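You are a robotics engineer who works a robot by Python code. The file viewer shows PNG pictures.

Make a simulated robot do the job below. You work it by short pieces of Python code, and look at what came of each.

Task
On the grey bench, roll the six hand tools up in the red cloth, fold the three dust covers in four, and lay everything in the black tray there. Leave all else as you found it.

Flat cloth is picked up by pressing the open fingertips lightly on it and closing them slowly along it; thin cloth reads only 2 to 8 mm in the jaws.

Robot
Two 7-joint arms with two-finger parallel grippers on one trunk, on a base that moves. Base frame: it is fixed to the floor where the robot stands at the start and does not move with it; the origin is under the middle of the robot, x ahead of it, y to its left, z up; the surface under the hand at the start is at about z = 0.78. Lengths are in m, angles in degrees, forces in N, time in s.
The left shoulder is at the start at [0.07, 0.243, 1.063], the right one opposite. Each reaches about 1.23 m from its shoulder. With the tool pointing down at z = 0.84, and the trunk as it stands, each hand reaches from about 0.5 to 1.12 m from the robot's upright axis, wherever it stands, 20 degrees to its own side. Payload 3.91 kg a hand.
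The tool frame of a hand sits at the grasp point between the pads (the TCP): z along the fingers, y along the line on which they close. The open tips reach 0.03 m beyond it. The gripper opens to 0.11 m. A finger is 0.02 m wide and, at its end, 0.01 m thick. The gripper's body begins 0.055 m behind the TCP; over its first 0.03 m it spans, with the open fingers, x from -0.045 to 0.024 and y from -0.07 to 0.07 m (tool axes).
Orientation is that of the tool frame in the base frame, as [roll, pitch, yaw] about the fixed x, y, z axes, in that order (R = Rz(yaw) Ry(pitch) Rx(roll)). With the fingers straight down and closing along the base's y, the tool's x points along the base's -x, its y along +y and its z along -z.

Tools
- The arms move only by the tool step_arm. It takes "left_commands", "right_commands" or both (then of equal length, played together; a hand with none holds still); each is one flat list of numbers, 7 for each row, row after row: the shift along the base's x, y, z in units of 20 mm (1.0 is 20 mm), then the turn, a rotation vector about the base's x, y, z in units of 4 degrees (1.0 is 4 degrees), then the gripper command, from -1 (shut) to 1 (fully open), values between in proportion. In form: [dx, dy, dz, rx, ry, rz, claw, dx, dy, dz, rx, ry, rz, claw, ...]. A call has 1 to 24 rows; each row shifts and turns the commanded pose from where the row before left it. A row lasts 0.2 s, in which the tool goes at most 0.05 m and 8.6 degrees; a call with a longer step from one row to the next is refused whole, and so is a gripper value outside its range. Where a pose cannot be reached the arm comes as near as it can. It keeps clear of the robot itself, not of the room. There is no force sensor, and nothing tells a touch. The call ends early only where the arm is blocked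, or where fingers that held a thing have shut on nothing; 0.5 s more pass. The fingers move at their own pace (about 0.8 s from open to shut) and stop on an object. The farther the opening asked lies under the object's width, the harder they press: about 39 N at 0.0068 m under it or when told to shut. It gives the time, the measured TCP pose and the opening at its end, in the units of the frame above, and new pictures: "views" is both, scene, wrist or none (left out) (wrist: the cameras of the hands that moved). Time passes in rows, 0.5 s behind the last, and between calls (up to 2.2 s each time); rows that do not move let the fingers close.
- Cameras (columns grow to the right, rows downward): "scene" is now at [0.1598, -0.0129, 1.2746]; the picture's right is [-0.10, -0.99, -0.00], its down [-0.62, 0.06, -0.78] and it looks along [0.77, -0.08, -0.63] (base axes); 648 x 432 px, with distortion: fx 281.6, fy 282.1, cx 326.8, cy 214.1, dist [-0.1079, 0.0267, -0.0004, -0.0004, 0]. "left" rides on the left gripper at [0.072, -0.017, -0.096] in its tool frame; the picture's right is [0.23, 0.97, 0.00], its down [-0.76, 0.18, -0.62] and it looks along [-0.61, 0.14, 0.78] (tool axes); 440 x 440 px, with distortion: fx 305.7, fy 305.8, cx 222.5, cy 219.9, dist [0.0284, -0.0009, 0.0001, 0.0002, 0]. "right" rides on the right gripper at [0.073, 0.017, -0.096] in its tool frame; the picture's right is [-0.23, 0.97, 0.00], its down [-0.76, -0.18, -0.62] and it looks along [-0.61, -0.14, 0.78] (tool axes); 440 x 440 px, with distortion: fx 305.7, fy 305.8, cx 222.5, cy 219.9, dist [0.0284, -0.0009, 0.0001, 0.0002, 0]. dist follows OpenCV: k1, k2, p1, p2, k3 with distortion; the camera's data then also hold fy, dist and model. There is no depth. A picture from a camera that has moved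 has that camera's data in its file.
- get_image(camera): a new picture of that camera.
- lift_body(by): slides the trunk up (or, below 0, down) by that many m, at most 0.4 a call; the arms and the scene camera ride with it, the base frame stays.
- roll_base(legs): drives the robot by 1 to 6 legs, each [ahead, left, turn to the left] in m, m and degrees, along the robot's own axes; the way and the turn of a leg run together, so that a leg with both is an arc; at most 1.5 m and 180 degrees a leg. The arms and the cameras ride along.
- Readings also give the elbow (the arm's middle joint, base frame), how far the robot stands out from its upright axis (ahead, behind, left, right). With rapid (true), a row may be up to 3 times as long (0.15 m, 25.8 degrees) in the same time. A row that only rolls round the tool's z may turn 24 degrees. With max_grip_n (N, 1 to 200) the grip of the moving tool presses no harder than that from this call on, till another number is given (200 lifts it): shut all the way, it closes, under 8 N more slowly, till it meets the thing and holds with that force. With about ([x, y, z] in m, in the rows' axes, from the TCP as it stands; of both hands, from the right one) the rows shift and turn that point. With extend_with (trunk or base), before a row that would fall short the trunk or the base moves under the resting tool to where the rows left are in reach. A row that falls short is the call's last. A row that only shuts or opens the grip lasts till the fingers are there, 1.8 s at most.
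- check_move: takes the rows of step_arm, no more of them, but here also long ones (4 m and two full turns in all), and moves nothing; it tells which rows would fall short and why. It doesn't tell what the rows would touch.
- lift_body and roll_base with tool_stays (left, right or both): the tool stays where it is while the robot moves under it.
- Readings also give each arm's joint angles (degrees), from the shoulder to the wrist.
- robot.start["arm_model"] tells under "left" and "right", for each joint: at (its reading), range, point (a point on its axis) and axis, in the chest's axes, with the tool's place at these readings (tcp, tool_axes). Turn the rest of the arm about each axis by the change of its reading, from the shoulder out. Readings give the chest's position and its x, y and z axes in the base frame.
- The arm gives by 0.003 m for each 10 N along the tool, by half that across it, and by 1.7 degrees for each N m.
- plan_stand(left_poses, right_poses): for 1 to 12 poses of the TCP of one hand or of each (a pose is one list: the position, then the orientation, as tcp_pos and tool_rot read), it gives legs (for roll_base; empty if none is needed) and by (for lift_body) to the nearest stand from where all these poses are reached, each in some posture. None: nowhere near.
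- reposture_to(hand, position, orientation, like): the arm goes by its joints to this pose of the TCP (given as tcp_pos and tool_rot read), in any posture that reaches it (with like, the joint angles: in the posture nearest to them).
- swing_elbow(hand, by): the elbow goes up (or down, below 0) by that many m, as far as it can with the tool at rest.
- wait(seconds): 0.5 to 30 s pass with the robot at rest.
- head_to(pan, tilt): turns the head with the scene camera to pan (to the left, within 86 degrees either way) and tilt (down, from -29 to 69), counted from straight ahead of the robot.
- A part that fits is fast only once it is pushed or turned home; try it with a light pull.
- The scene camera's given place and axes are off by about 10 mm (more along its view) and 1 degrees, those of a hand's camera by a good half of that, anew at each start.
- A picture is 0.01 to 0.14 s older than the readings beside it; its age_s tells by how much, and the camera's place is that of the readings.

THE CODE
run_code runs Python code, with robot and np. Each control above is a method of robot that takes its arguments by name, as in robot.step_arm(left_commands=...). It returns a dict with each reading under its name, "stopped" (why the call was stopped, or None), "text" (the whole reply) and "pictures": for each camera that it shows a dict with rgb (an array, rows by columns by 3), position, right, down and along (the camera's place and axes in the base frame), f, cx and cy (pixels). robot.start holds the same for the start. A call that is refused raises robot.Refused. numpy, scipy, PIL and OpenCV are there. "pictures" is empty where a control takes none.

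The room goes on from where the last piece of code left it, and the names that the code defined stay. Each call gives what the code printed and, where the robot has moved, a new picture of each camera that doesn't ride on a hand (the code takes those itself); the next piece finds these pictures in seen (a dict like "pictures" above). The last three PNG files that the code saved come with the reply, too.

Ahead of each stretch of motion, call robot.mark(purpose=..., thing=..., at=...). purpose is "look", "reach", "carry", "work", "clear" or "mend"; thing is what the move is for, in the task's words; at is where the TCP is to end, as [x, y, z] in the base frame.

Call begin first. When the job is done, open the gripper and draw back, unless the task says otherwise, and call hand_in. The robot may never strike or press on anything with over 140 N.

Request:
begin()

```text
The code runs in /workdir/runs/start0.
clock: 0.0
left_tcp_pos: [0.8774, 0.129, 0.9802]
left_tool_rot: [179.9, 0.0, -180.0]
left_width: 0.1099
left_joint angles: [94.1, 32.9, -83.7, 85.9, 92.5, -98.4, 53.4]
left_elbow: [0.543, 0.505, 1.102]
right_tcp_pos: [0.7085, -0.5, 1.0005]
right_tool_rot: [-180.0, 0.0, 179.9]
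right_width: 0.1099
right_joint angles: [108.2, 71.5, -97.3, 105.4, 97.8, -97.7, 34.1]
right_elbow: [0.268, -0.744, 1.124]
trunk travel left (down, up): [-0.508, 0.432]
robot x, y, heading: [0.0009, -0.0026, 0.0]
stands out: [0.94, 0.27, 0.59, 0.83]
chest position: [0.0103, -0.0026, 1.0627]
chest axes: [[1.0, 0.0001, -0.0097], [-0.0001, 1.0, 0.0024], [0.0097, -0.0024, 1.0]]
head pan, tilt: [-5.7, 38.3]
at 0 s; pictures: scene
```

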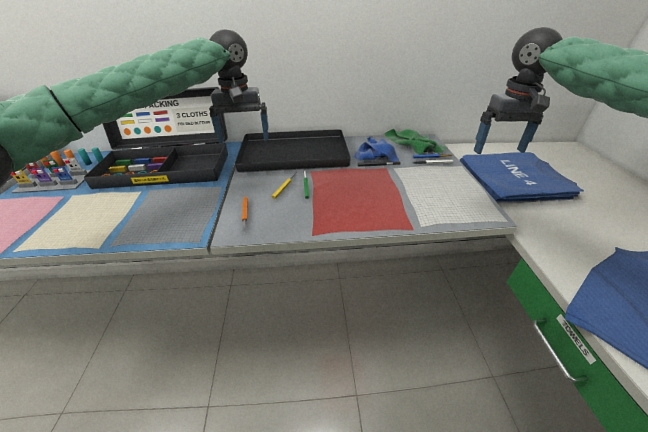

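```python
from PIL import Image
import cv2, os
print(robot.start.keys())
print(robot.start['text'] if 'text' in robot.start else '')
def save(name, rgb, s=1):
    im=Image.fromarray(np.asarray(rgb).astype(np.uint8))
    if s!=1: im=im.resize((int(im.width*s),int(im.height*s)),Image.LANCZOS)
    im.save(name)
P={}
for c in ['scene','left','right']:
    r=robot.get_image(camera=c)
    P[c]=r['pictures'][c]
    print({k:v for k,v in P[c].items() if k!='rgb'})
save('s.png',P['scene']['rgb'],3); save('l.png',P['left']['rgb'],2); save('r.png',P['right']['rgb'],2)
print(robot.start['arm_model'])
print([m for m in dir(robot) if not m.startswith('_')])
```

```text
dict_keys(['stopped', 'text', 'clock', 'left_tcp_pos', 'left_tool_rot', 'left_width', 'left_joint angles', 'left_elbow', 'right_tcp_pos', 'right_tool_rot', 'right_width', 'right_joint angles', 'right_elbow', 'trunk travel left (down, up)', 'robot x, y, heading', 'stands out', 'chest position', 'chest axes', 'head pan, tilt', 'pictures', 'arm_model'])
clock: 0.0
left_tcp_pos: [0.8774, 0.129, 0.9802]
left_tool_rot: [179.9, 0.0, -180.0]
left_width: 0.1099
left_joint angles: [94.1, 32.9, -83.7, 85.9, 92.5, -98.4, 53.4]
left_elbow: [0.543, 0.505, 1.102]
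right_tcp_pos: [0.7085, -0.5, 1.0005]
right_tool_rot: [-180.0, 0.0, 179.9]
right_width: 0.1099
right_joint angles: [108.2, 71.5, -97.3, 105.4, 97.8, -97.7, 34.1]
right_elbow: [0.268, -0.744, 1.124]
trunk travel left (down, up): [-0.508, 0.432]
robot x, y, heading: [0.0009, -0.0026, 0.0]
stands out: [0.94, 0.27, 0.59, 0.83]
chest position: [0.0103, -0.0026, 1.0627]
chest axes: [[1.0, 0.0001, -0.0097], [-0.0001, 1.0, 0.0024], [0.0097, -0.0024, 1.0]]
head pan, tilt: [-5.7, 38.3]
{'position': array([ 0.1598, -0.0129,  1.2746]), 'right': array([-0.0995, -0.995 , -0.0015]), 'down': array([-0.6242,  0.0635, -0.7787]), 'along': array([ 0.7749, -0.0765, -0.6274]), 'f': 281.6, 'cx': 326.8, 'cy': 214.1, 'fy': 282.1, 'dist': array([-0.1079,  0.0267, -0.0004, -0.0004,  0.    ]), 'model': 'radial', 'age_s': 0.049}
{'position': array([0.8045, 0.1113, 1.0759]), 'right': array([-0.2261,  0.9741,  0.004 ]), 'down': array([0.7621, 0.1744, 0.6235]), 'along': array([ 0.6066,  0.1441, -0.7818]), 'f': 305.7, 'cx': 222.5, 'cy': 219.9, 'fy': 305.8, 'dist': array([ 0.0284, -0.0009,  0.0001,  0.0002,  0.    ]), 'model': 'radial', 'age_s': 0.024}
{'position': array([ 0.6368, -0.4828,  1.0955]), 'right': array([0.2294, 0.9733, 0.0022]), 'down': array([ 0.7615, -0.1809,  0.6225]), 'along': array([ 0.6063, -0.1411, -0.7827]), 'f': 305.7, 'cx': 222.5, 'cy': 219.9, 'fy': 305.8, 'dist': array([ 0.0284, -0.0009,  0.0001,  0.0002,  0.    ]), 'model': 'radial', 'age_s': 0.023}
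{'left': {'at': [94.12, 32.9, -83.74, 85.91, 92.49, -98.39, 53.36], 'range': [[-66.0, 170.0], [-23.0, 147.0], [-147.0, 147.0], [2.0, 144.0], [-164.0, 164.0], [-115.0, 115.0], [-172.0, 172.0]], 'point': [[0.0597, 0.1585, 0.0009], [0.0597, 0.2451, 0.0007], [0.1955, 0.3332, 0.0116], [0.5319, 0.508, 0.0428], [0.6553, 0.4036, 0.0703], [0.8548, 0.1342, 0.1243], [0.8558, 0.1341, 0.0693]], 'axis': [[0.0, -1.0, 0.0024], [-0.0815, 0.0024, 0.9967], [-0.8368, -0.5434, -0.0671], [0.14, -0.0939, -0.9857], [-0.5876, 0.7934, -0.1591], [-0.8023, -0.5968, -0.0131], [-0.0185, 0.0029, 0.9998]], 'slides': [False, False, False, False, False, False, False], 'tcp': [0.8583, 0.1337, -0.0657], 'tool_axes': [[-0.9998, 0.0, -0.0185], [0.0, 1.0, -0.0029], [0.0185, -0.0029, -0.9998]]}, 'right': {'at': [108.25, 71.47, -97.33, 105.37, 97.85, -97.72, 34.14], 'range': [[-66.0, 170.0], [-23.0, 147.0], [-147.0, 147.0], [2.0, 144.0], [-164.0, 164.0], [-115.0, 115.0], [-172.0, 172.0]], 'point': [[0.0597, -0.1533, 0.0017], [0.0597, -0.2399, 0.0019], [0.1085, -0.3937, 0.0189], [0.2569, -0.7408, 0.0653], [0.4076, -0.6829, 0.0944], [0.6854, -0.4943, 0.1444], [0.6864, -0.4946, 0.0894]], 'axis': [[0.0, -1.0, 0.0024], [0.3223, -0.0023, -0.9466], [0.3008, -0.9479, 0.1047], [-0.2052, 0.0429, 0.9778], [0.8183, 0.5555, 0.1473], [0.5599, -0.8285, 0.0142], [0.0188, -0.0044, -0.9998]], 'slides': [False, False, False, False, False, False, False], 'tcp': [0.6889, -0.4952, -0.0456], 'tool_axes': [[-0.9998, 0.0014, -0.0188], [0.0015, 1.0, -0.0044], [0.0188, -0.0044, -0.9998]]}}
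['Refused', 'start']
at 0 s; pictures: s.png, l.png, r.png
```

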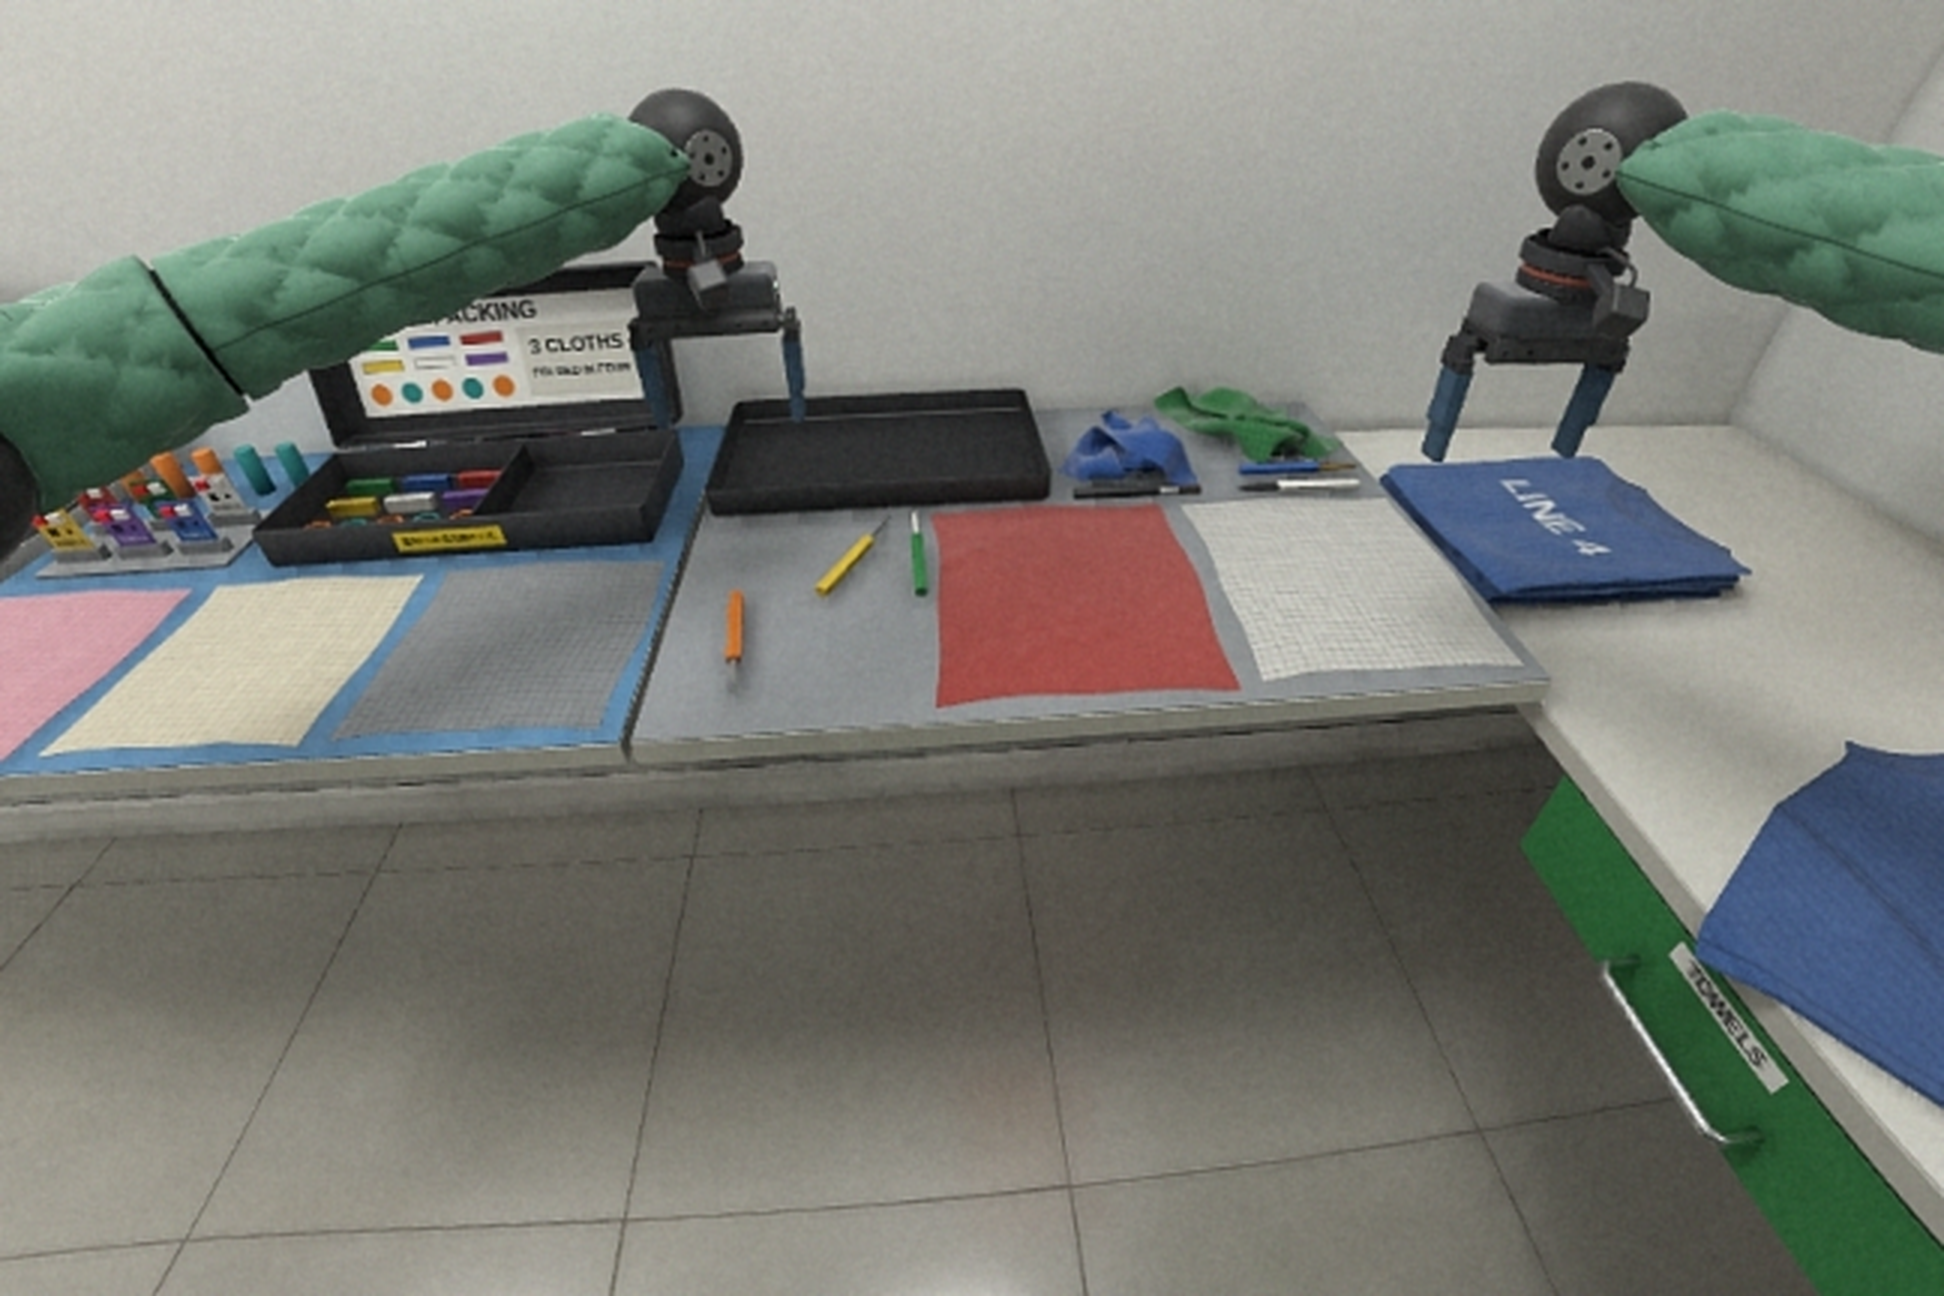

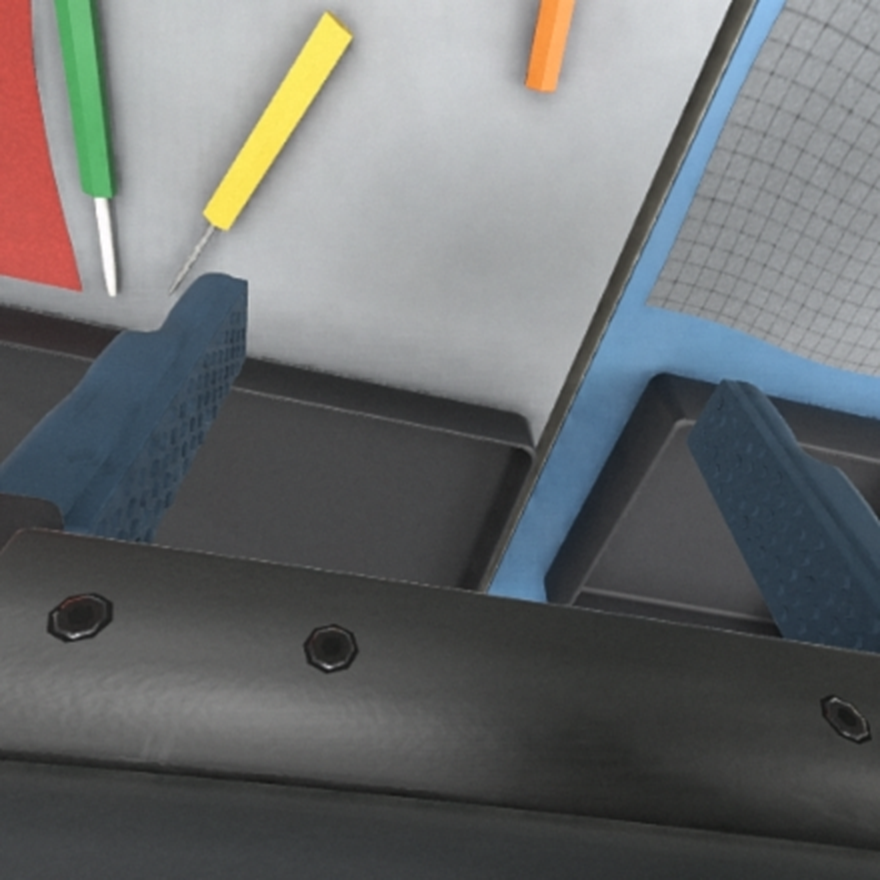

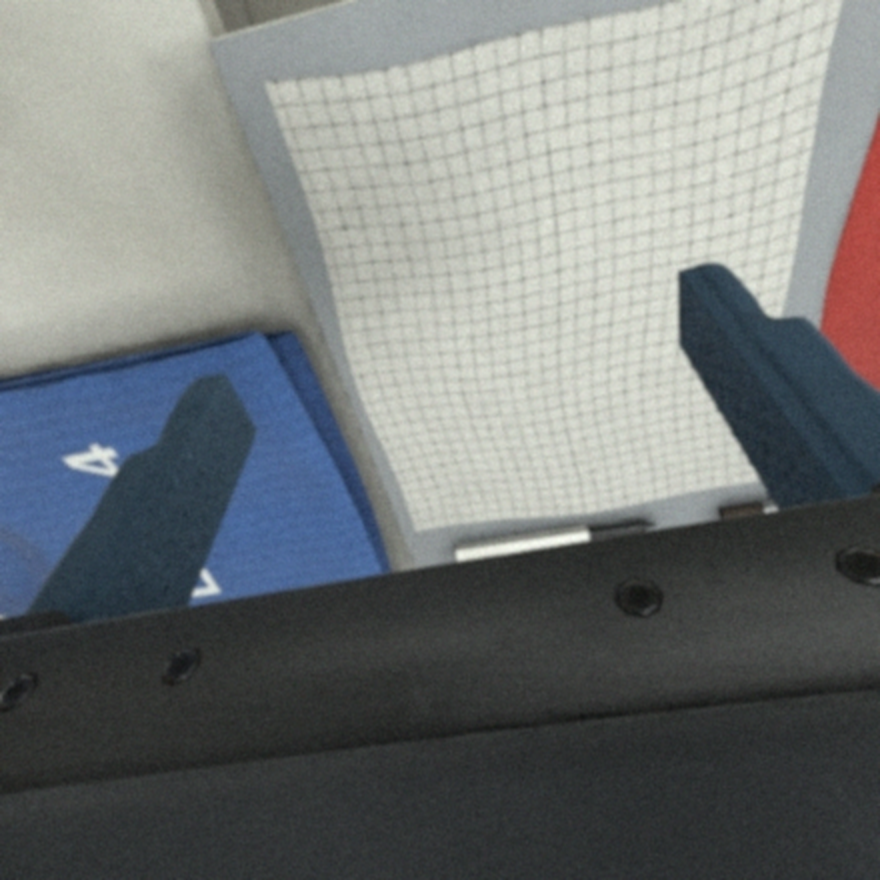

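```python
def Kof(p): return np.array([[p['f'],0,p['cx']],[0,p.get('fy',p['f']),p['cy']],[0,0,1.]])
def Rof(p): return np.array([p['right'],p['down'],p['along']])
def ray(p,u,v):
    n=cv2.undistortPoints(np.array([[[u,v]]],float),Kof(p),np.array(p['dist'],float))[0,0]
    d=Rof(p).T@np.array([n[0],n[1],1.]); return d/np.linalg.norm(d)
def onz(p,u,v,z):
    d=ray(p,u,v); o=np.array(p['position']); return o+d*(z-o[2])/d[2]
def proj(p,X):
    X=np.atleast_2d(X).astype(float); c=(X-np.array(p['position']))@Rof(p).T
    x=c[:,0]/c[:,2]; y=c[:,1]/c[:,2]; k1,k2,p1,p2,k3=p['dist']; r2=x*x+y*y
    f=1+k1*r2+k2*r2**2+k3*r2**3
    xd=x*f+2*p1*x*y+p2*(r2+2*x*x); yd=y*f+p1*(r2+2*y*y)+2*p2*x*y
    uv=np.stack([p['f']*xd+p['cx'],p.get('fy',p['f'])*yd+p['cy']],1)
    uv[c[:,2]<=0]=-1e4
    return uv
def tri(obs):
    A=np.zeros((3,3));b=np.zeros(3)
    for p,u,v in obs:
        d=ray(p,u,v);M=np.eye(3)-np.outer(d,d);A+=M;b+=M@np.array(p['position'])
    X=np.linalg.solve(A,b)
    res=[np.linalg.norm(np.cross(X-np.array(p['position']),ray(p,u,v))) for p,u,v in obs]
    return X,res
def top(p,z,xr=(0.5,1.15),yr=(-0.7,0.3),res=0.00075,grid=0.05,name=None):
    xs=np.arange(xr[1],xr[0],-res); ys=np.arange(yr[1],yr[0],-res)
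    Y,X=np.meshgrid(ys,xs); W=np.stack([X.ravel(),Y.ravel(),np.full(X.size,z)],1)
    uv=proj(p,W).reshape(X.shape+(2,)).astype(np.float32)
    im=cv2.remap(np.asarray(p['rgb']).astype(np.uint8),uv[...,0],uv[...,1],cv2.INTER_CUBIC)
    im=np.ascontiguousarray(im)
    if grid:
        ov=im.copy()
        for x in np.arange(np.ceil(xr[0]/grid)*grid,xr[1],grid):
            r=int(round((xr[1]-x)/res)); cv2.line(ov,(0,r),(im.shape[1],r),(255,255,0),1); cv2.putText(im,'%.2f'%x,(2,r-2),0,0.45,(255,0,255),1); cv2.putText(ov,'%.2f'%x,(2,r-2),0,0.45,(255,0,255),1)
        for y in np.arange(np.ceil(yr[0]/grid)*grid,yr[1],grid):
            c=int(round((yr[1]-y)/res)); cv2.line(ov,(c,0),(c,im.shape[0]),(255,255,0),1); cv2.putText(im,'%.2f'%y,(c+2,12),0,0.45,(255,0,255),1);cv2.putText(ov,'%.2f'%y,(c+2,12),0,0.45,(255,0,255),1)
        im=cv2.addWeighted(im,0.7,ov,0.3,0)
    if name: Image.fromarray(im).save(name)
    return im
def grab(c,n=1):
    ps=[robot.get_image(camera=c)['pictures'][c] for i in range(n)]
    p=dict(ps[-1]); p['rgb']=np.mean([q['rgb'].astype(float) for q in ps],0).round().astype(np.uint8); return p
def crop(p,u0,v0,u1,v1,s,name):
    im=Image.fromarray(p['rgb'][v0:v1,u0:u1]).resize(((u1-u0)*s,(v1-v0)*s),Image.BICUBIC); im.save(name)
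S0=grab('scene',6); L0=grab('left',3); R0=grab('right',3)
crop(S0,330,110,530,250,8,'a.png')
top(S0,0.78,name='t.png')
# triangulation
print(tri([(S0,822/3,592/3),(L0,340/2,27/2)]))
print(tri([(S0,735/3,593/3),(L0,541/2,90/2)]))
print(tri([(S0,933/3,517/3),(L0,81/2,290/2)]))
print(tri([(S0,1523/3,664/3),(R0,266/2,82/2)]))
print(tri([(S0,1384/3,498/3),(R0,415/2,530/2)]))
print(tri([(S0,662/3,563/3),(L0,648/2,303/2)]))
```

```text
(array([0.83665215, 0.07703025, 0.80076841]), [np.float64(0.0027783832083375305), np.float64(0.002778383208337601)])
(array([0.83778157, 0.15786076, 0.80592308]), [np.float64(0.00025622782233247836), np.float64(0.0002562278223324065)])
(array([ 0.97604791, -0.03707344,  0.79240136]), [np.float64(0.005093394624007518), np.float64(0.005093394624007444)])
(array([ 0.66531823, -0.56249992,  0.79770395]), [np.float64(0.004082598079617428), np.float64(0.004082598079617593)])
(array([ 0.95489103, -0.5720607 ,  0.79703593]), [np.float64(0.010472951551102906), np.float64(0.010472951551103064)])
(array([0.91524852, 0.24376542, 0.79526492]), [np.float64(0.001871496768897307), np.float64(0.001871496768897303)])
at 0 s; pictures: a.png, t.png
```

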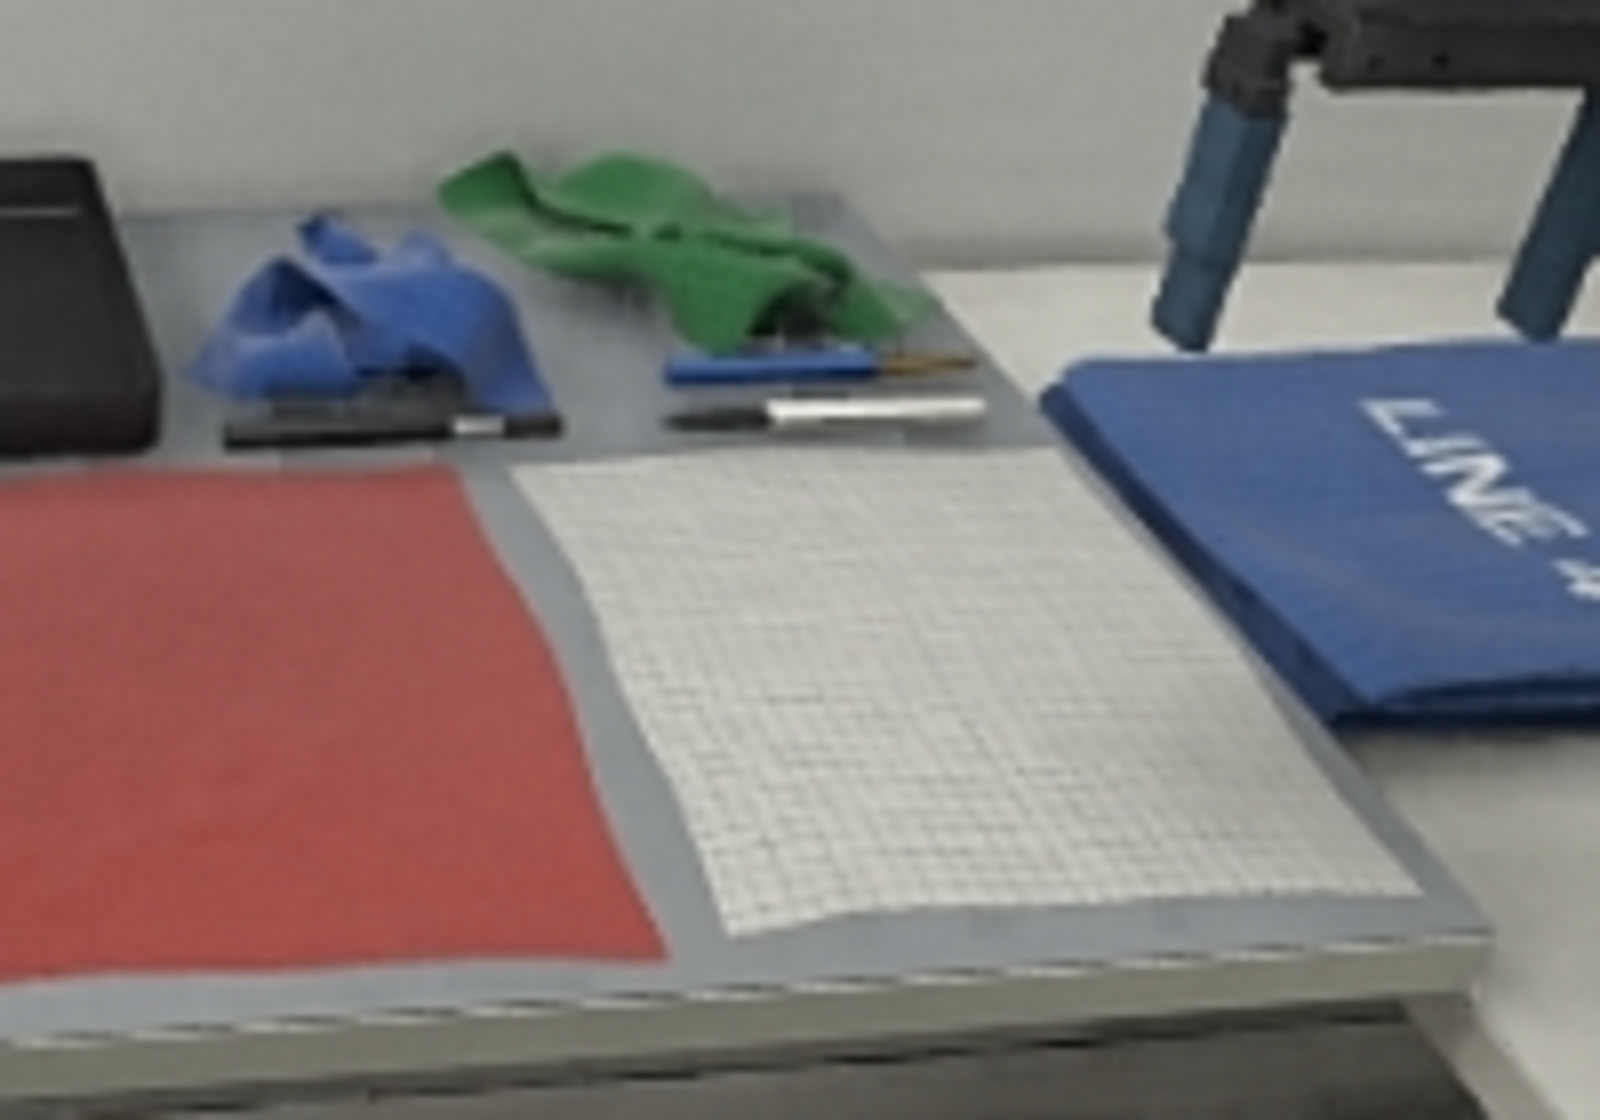

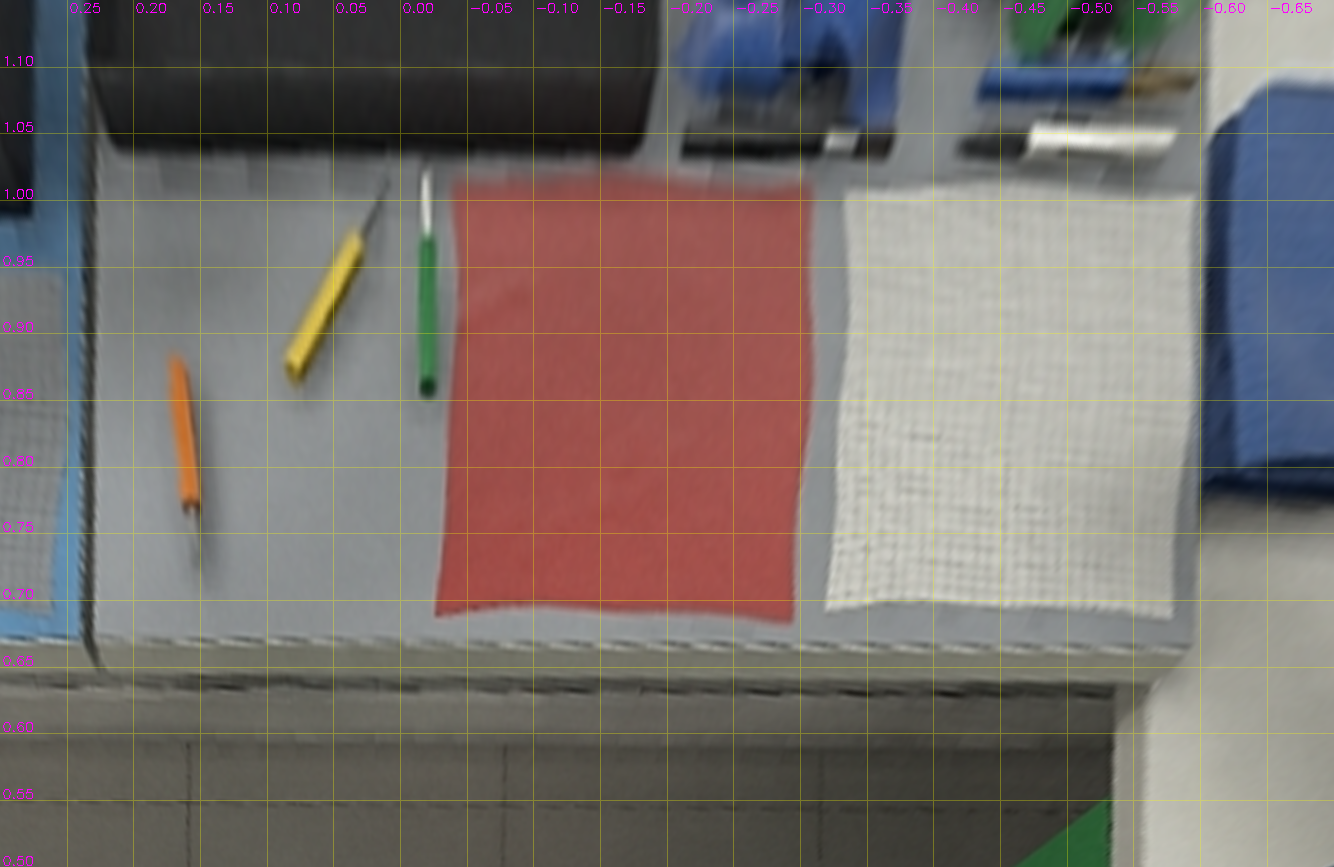

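```python
top(S0,0.793,xr=(0.55,1.40),yr=(-0.7,0.3),name='t.png')
a=top(L0,0.793,xr=(0.75,1.2),yr=(-0.15,0.4),res=0.0006,name='tl.png')
a=top(R0,0.793,xr=(0.6,1.1),yr=(-0.75,-0.2),res=0.0006,name='tr.png')
```

```text
at 0 s; pictures: t.png, tl.png, tr.png
```

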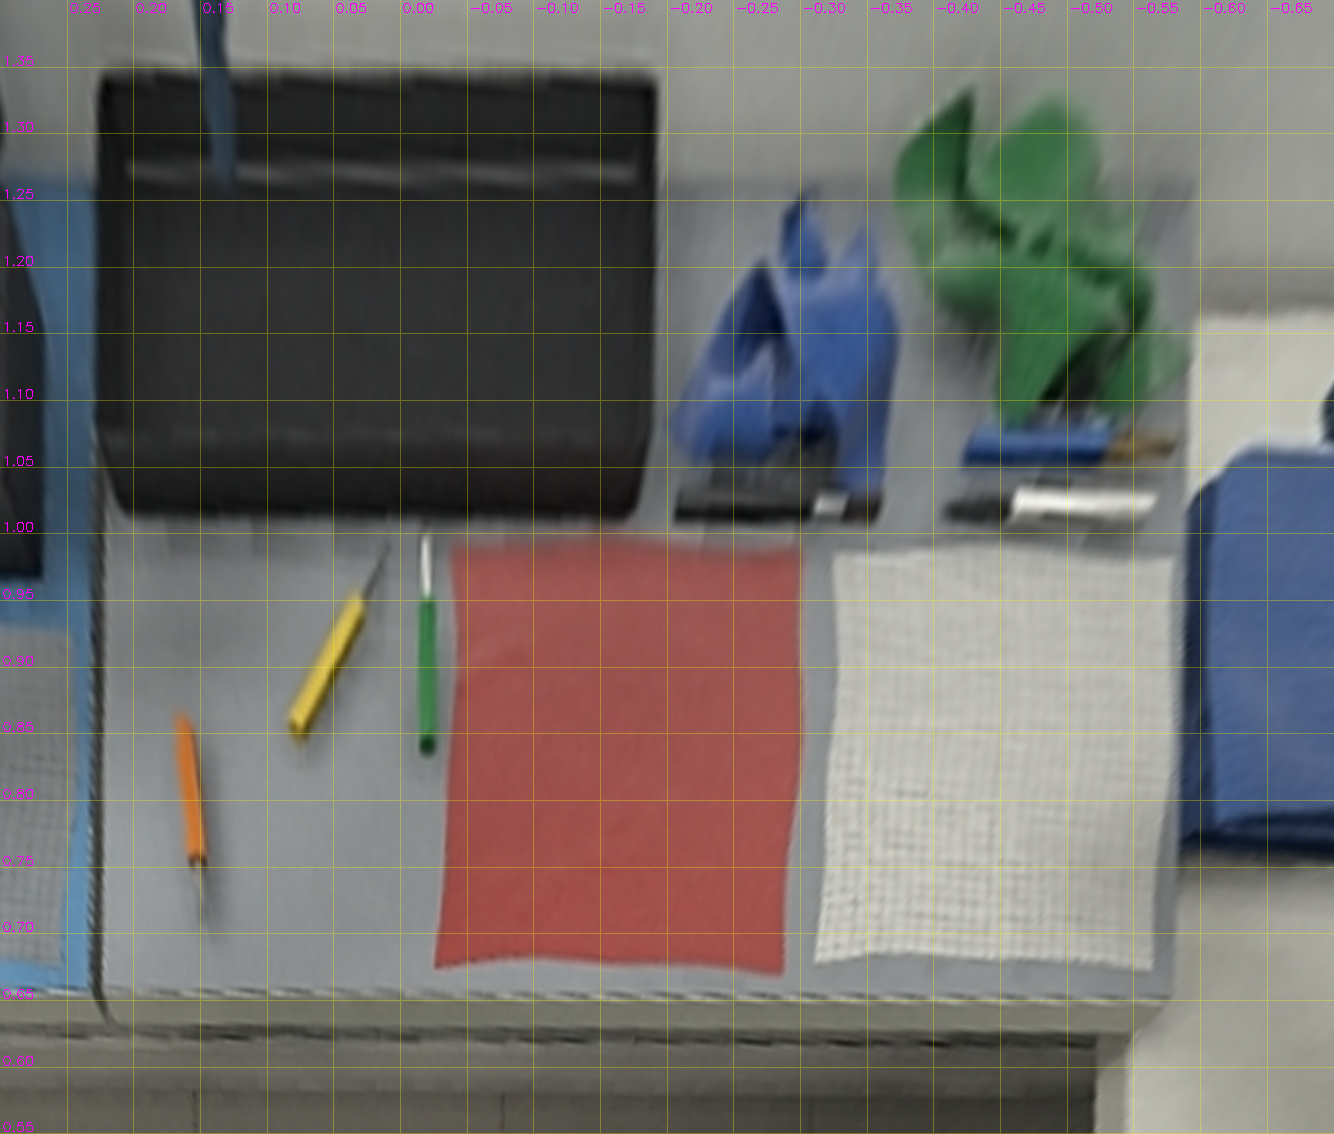

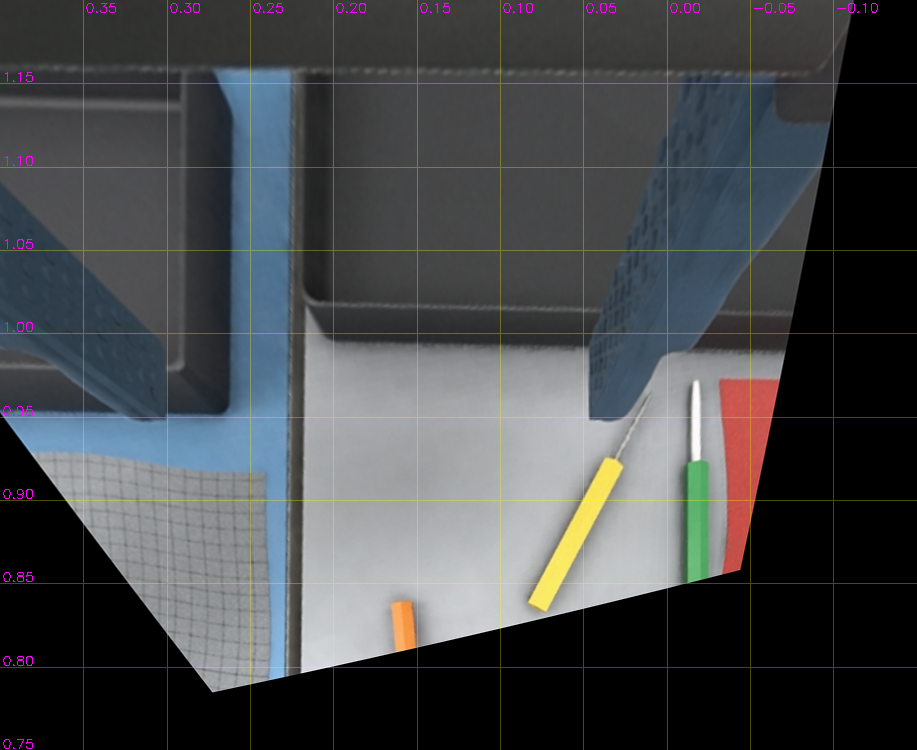

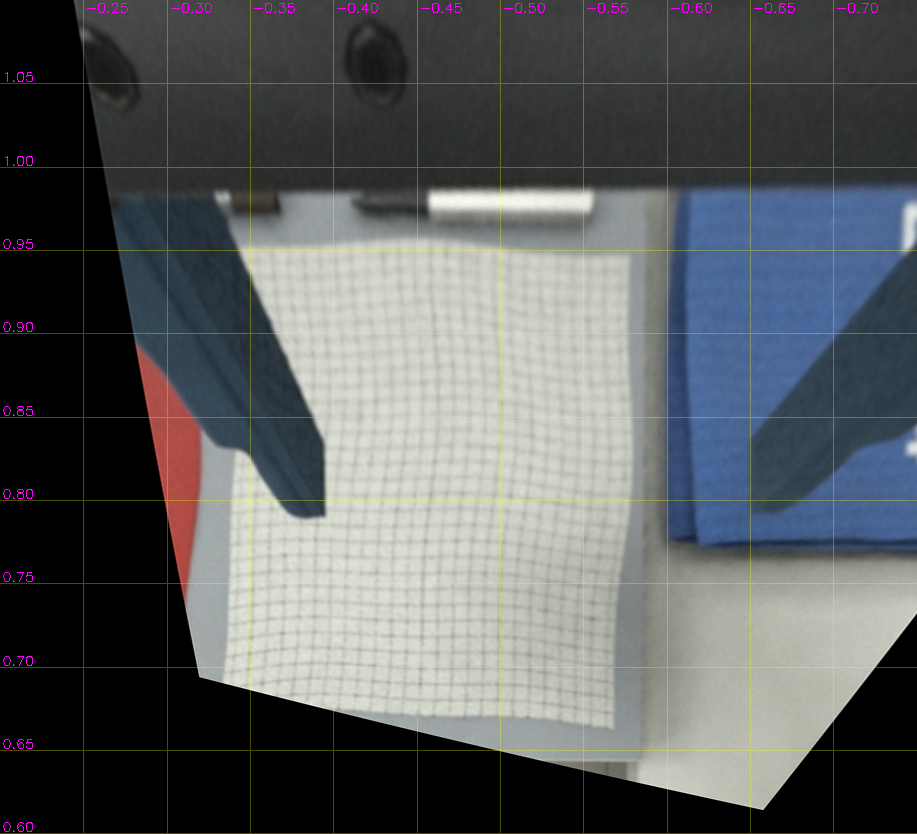

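```python
import time
from scipy.spatial.transform import Rotation as Rot
from scipy.optimize import least_squares
AM=robot.start['arm_model']
def fk(h,q,full=False):
    m=AM[h]; R=np.eye(3); t=np.zeros(3); pts=[]
    for i in range(7):
        a=np.array(m['axis'][i]); a=a/np.linalg.norm(a); p=np.array(m['point'][i])
        pts.append(R@p+t)
        Ri=Rot.from_rotvec(a*np.radians(q[i]-m['at'][i])).as_matrix()
        t=R@(p-Ri@p)+t; R=R@Ri
    P=R@np.array(m['tcp'])+t; Rt=R@np.array(m['tool_axes']).T
    return (P,Rt,pts) if full else (P,Rt)
print(fk('left',AM['left']['at']))
robot.mark(purpose='look',thing='room beside the grey bench',at=[0.7085,-0.5,1.0005])
t0=time.time()
r=robot.head_to(pan=-50,tilt=45)
print(time.time()-t0); print(r['text'])
S1=r['pictures']['scene']; save('s.png',S1['rgb'],2)
```

```text
(array([ 0.8583,  0.1337, -0.0657]), array([[-0.9998,  0.    ,  0.0185],
       [ 0.    ,  1.    , -0.0029],
       [-0.0185, -0.0029, -0.9998]]))
2.0179128646850586
clock: 1.5
left_tcp_pos: [0.8771, 0.1291, 0.9802]
left_tool_rot: [179.8, -0.1, -180.0]
left_width: 0.1099
left_joint angles: [94.1, 32.9, -83.7, 85.9, 92.5, -98.5, 53.4]
left_elbow: [0.542, 0.505, 1.102]
right_tcp_pos: [0.7088, -0.4999, 1.0005]
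right_tool_rot: [179.9, -0.1, 179.9]
right_width: 0.1099
right_joint angles: [108.2, 71.4, -97.3, 105.3, 97.9, -97.7, 34.1]
right_elbow: [0.268, -0.743, 1.124]
trunk travel left (down, up): [-0.508, 0.432]
robot x, y, heading: [0.0009, -0.0026, 0.0]
stands out: [0.94, 0.27, 0.59, 0.83]
chest position: [0.0103, -0.0026, 1.0627]
chest axes: [[1.0, 0.0001, -0.0097], [-0.0001, 1.0, 0.0024], [0.0097, -0.0024, 1.0]]
head pan, tilt: [-49.9, 44.9]
at 2 s; pictures: scene, s.png
```

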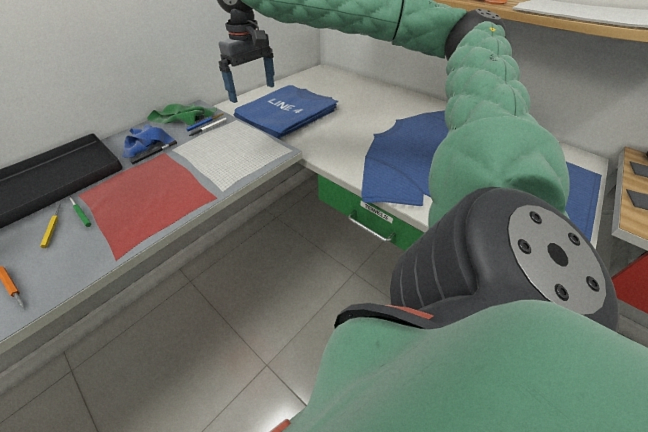

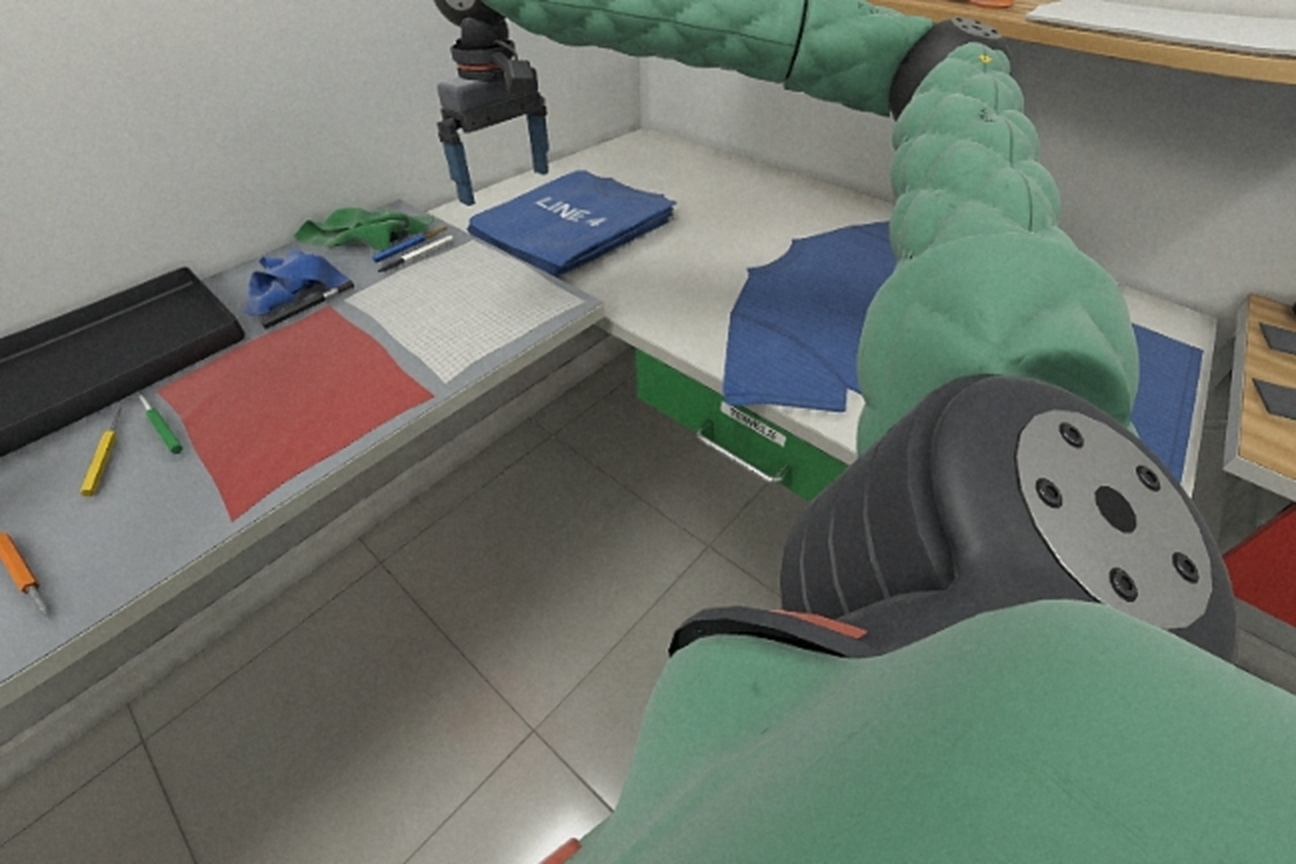

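```python
S1=grab('scene',5)
for uv in [(320,64),(608,157),(302,158),(430,228),(391,240),(350,217)]:
    print(uv,onz(S1,*uv,0.77).round(3))
def ony(p,u,v,y):
    d=ray(p,u,v); o=np.array(p['position']); return o+d*(y-o[1])/d[1]
for y in [-0.8,-0.85,-0.9,-0.95,-1.0]:
    print(y,[ony(S1,u,v,y).round(3) for u,v in [(445,1),(520,13),(647,29),(647,41)]])
crop(S1,400,0,648,110,6,'a.png')
top(S1,0.793,xr=(0.55,1.40),yr=(-0.7,0.3),name='t.png')
```

```text
(320, 64) [ 1.212 -1.314  0.77 ]
(608, 157) [-0.14  -1.308  0.77 ]
(302, 158) [ 0.648 -0.584  0.77 ]
(430, 228) [ 0.216 -0.572  0.77 ]
(391, 240) [ 0.269 -0.48   0.77 ]
(350, 217) [ 0.384 -0.477  0.77 ]
-0.8 [array([ 0.395, -0.8  ,  1.186]), array([ 0.239, -0.8  ,  1.185]), array([ 0.044, -0.8  ,  1.186]), array([ 0.034, -0.8  ,  1.171])]
-0.85 [array([ 0.414, -0.85 ,  1.18 ]), array([ 0.247, -0.85 ,  1.18 ]), array([ 0.039, -0.85 ,  1.181]), array([ 0.028, -0.85 ,  1.165])]
-0.9 [array([ 0.433, -0.9  ,  1.175]), array([ 0.255, -0.9  ,  1.174]), array([ 0.034, -0.9  ,  1.176]), array([ 0.022, -0.9  ,  1.159])]
-0.95 [array([ 0.452, -0.95 ,  1.17 ]), array([ 0.263, -0.95 ,  1.169]), array([ 0.029, -0.95 ,  1.17 ]), array([ 0.016, -0.95 ,  1.152])]
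-1.0 [array([ 0.47 , -1.   ,  1.164]), array([ 0.271, -1.   ,  1.163]), array([ 0.023, -1.   ,  1.165]), array([ 0.01 , -1.   ,  1.146])]
at 2 s; pictures: a.png, t.png
```

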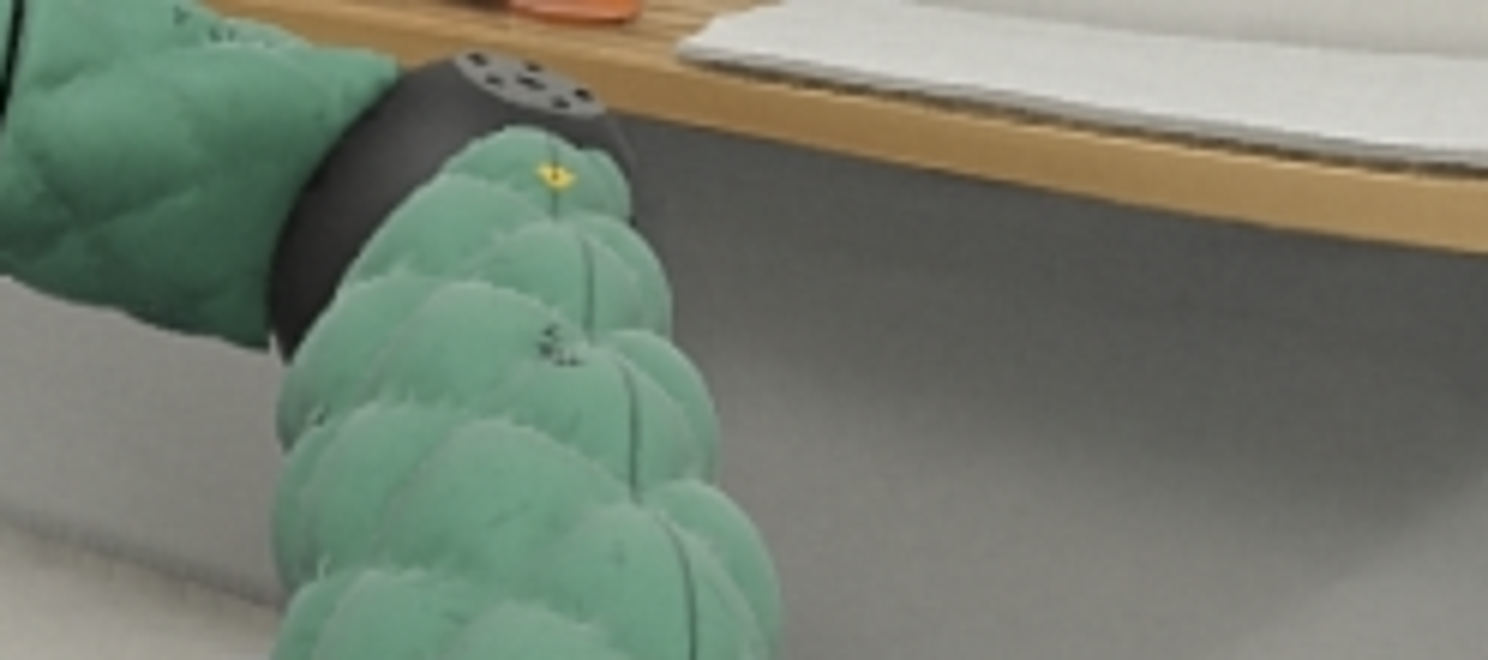

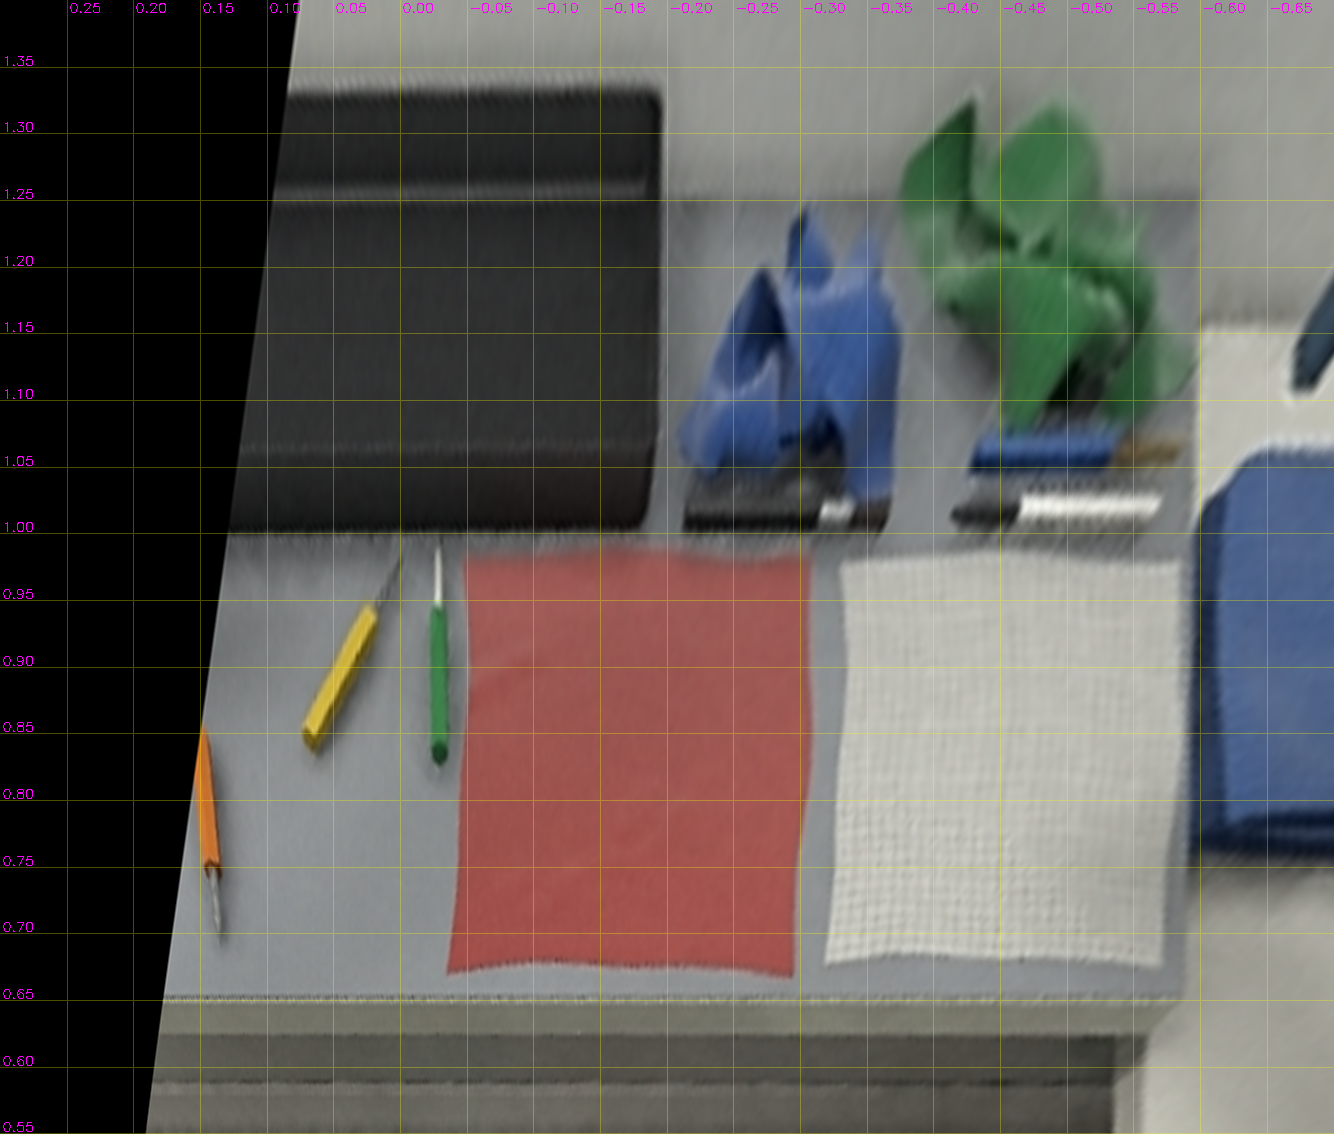

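```python
RD=np.array([[-1.,0,0],[0,1,0],[0,0,-1]])   # fingers down, closing along y
def rx(a): return Rot.from_euler('x',a,degrees=True).as_matrix()
def ry(a): return Rot.from_euler('y',a,degrees=True).as_matrix()
def rz(a): return Rot.from_euler('z',a,degrees=True).as_matrix()
def ik(h,P,R,chest,q0=None,w=0.002):
    m=AM[h]; rg=np.array(m['range']); q0=np.array(m['at'] if q0 is None else q0,float)
    q0=np.clip(q0,rg[:,0]+1.1,rg[:,1]-1.1)
    def f(q):
        p,r=fk(h,q)
        return np.concatenate([(p+chest-P)*100,Rot.from_matrix(r@R.T).as_rotvec()*20,(q-q0)*w])
    s=least_squares(f,q0,bounds=(rg[:,0]+1,rg[:,1]-1))
    p,r,pts=fk(h,s.x,True)
    return s.x,np.linalg.norm(p+chest-P),np.degrees(Rot.from_matrix(r@R.T).magnitude()),pts[3]+chest
for ch in [np.array([0.21,-0.08,1.18])]:
    for h,P,R in [('left',(0.79,0.155,0.825),RD),('left',(0.77,-0.16,0.83),rz(-90)@RD),
      ('left',(0.77,-0.12,0.82),ry(-50)@rx(-15)@rz(-90)@RD),('left',(0.80,-0.12,0.82),ry(50)@rx(-15)@rz(-90)@RD),
      ('right',(0.77,-0.2,0.82),ry(-50)@rx(15)@rz(90)@RD),('right',(0.80,-0.2,0.82),ry(50)@rx(15)@rz(90)@RD),
      ('right',(0.68,-0.55,0.82),rz(90)@RD),('left',(0.68,-0.35,0.82),rz(-90)@RD),('left',(0.94,-0.35,0.82),ry(45)@rz(-90)@RD),('right',(0.94,-0.55,0.82),ry(45)@rz(90)@RD),
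      ('right',(1.2,-0.45,0.85),RD),('right',(1.18,-0.1,0.85),RD),('left',(1.18,0.1,0.85),RD),('left',(1.18,-0.1,0.85),RD)]:
        q,e,a,el=ik(h,np.array(P),R,ch); print(h,P,q.round(0),round(e,4),round(a,1),el.round(2))
```

```text
left (0.79, 0.155, 0.825) [ 75.  58. -94. 125.  74. -82.  69.] 0.0 0.0 [0.58 0.6  1.1 ]
left (0.77, -0.16, 0.83) [ 80.  22. -99. 116.  77. -83.   5.] 0.0 0.0 [0.78 0.34 1.09]
left (0.77, -0.12, 0.82) [  87.   25. -122.  132.   12.  -79.   32.] 0.0 0.0 [0.77 0.36 1.14]
left (0.8, -0.12, 0.82) [ 59.  26. -76.  96. 115. -95. -13.] 0.0 0.0 [0.71 0.37 0.93]
right (0.77, -0.2, 0.82) [  81.   51. -118.  138.    4.  -67.   17.] 0.0 0.0 [ 0.63 -0.72  1.11]
right (0.8, -0.2, 0.82) [ 70.  42. -91. 101. 124. -91. -27.] 0.0 0.0 [ 0.67 -0.66  1.04]
right (0.68, -0.55, 0.82) [  91.   88. -115.  131.   74.  -73.  -45.] 0.0 0.0 [ 0.32 -0.86  1.17]
left (0.68, -0.35, 0.82) [  79.    0. -100.  107.   77.  -84.   18.] 0.0 0.0 [0.8  0.13 1.07]
left (0.94, -0.35, 0.82) [  69.   -9.  -80.   48.  105. -110.  -28.] 0.0 0.0 [0.77 0.04 1.  ]
right (0.94, -0.55, 0.82) [  80.   51. -101.   76.  108. -112.  -64.] 0.0 0.0 [ 0.63 -0.72  1.12]
right (1.2, -0.45, 0.85) [  85.   35. -100.   57.   94.  -78.   22.] 0.0 0.0 [ 0.73 -0.6   1.14]
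right (1.18, -0.1, 0.85) [ 85.  14. -99.  58.  92. -79.  44.] 0.0 0.0 [ 0.8  -0.41  1.14]
left (1.18, 0.1, 0.85) [ 81.  26. -90.  64.  84. -83.  38.] 0.0 0.0 [0.76 0.37 1.1 ]
left (1.18, -0.1, 0.85) [ 81.  10. -90.  55.  84. -84.  45.] 0.0 0.0 [0.8  0.22 1.1 ]
at 2 s; pictures: none, as the robot has not moved
```

```python
robot.mark(purpose='reach',thing='hand tools',at=[0.909,-0.58,1.12])
r=robot.lift_body(by=0.12,tool_stays='left'); print(r['stopped'])
r=robot.roll_base(legs=[[0.2,-0.08,0]],tool_stays='left'); print(r['stopped'])
r=robot.head_to(pan=-8,tilt=48); print(r['text'])
ST=r
S2=grab('scene',6); L2=grab('left',3); R2=grab('right',4)
save('s.png',S2['rgb'],3); save('l.png',L2['rgb'],2); save('r.png',R2['rgb'],2)
```

```text
None
None
clock: 10.8
left_tcp_pos: [0.8786, 0.1266, 0.9805]
left_tool_rot: [179.8, -0.1, -180.0]
left_width: 0.1099
left_joint angles: [86.6, 52.5, -86.6, 118.2, 88.1, -91.5, 65.6]
left_elbow: [0.6301, 0.567, 1.164]
right_tcp_pos: [0.9094, -0.5822, 1.1204]
right_tool_rot: [179.9, -0.1, 179.9]
right_width: 0.1099
right_joint angles: [108.0, 71.5, -97.2, 105.3, 97.9, -97.7, 34.0]
right_elbow: [0.468, -0.826, 1.243]
trunk travel left (down, up): [-0.628, 0.312]
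robot x, y, heading: [0.1992, -0.0798, -0.1]
stands out: [0.77, 0.27, 0.73, 0.83]
chest position: [0.2112, -0.0834, 1.1824]
chest axes: [[1.0, -0.0006, -0.0085], [0.0006, 1.0, 0.0015], [0.0085, -0.0015, 1.0]]
head pan, tilt: [-8.1, 47.9]
at 11 s; pictures: scene, s.png, l.png, r.png
```

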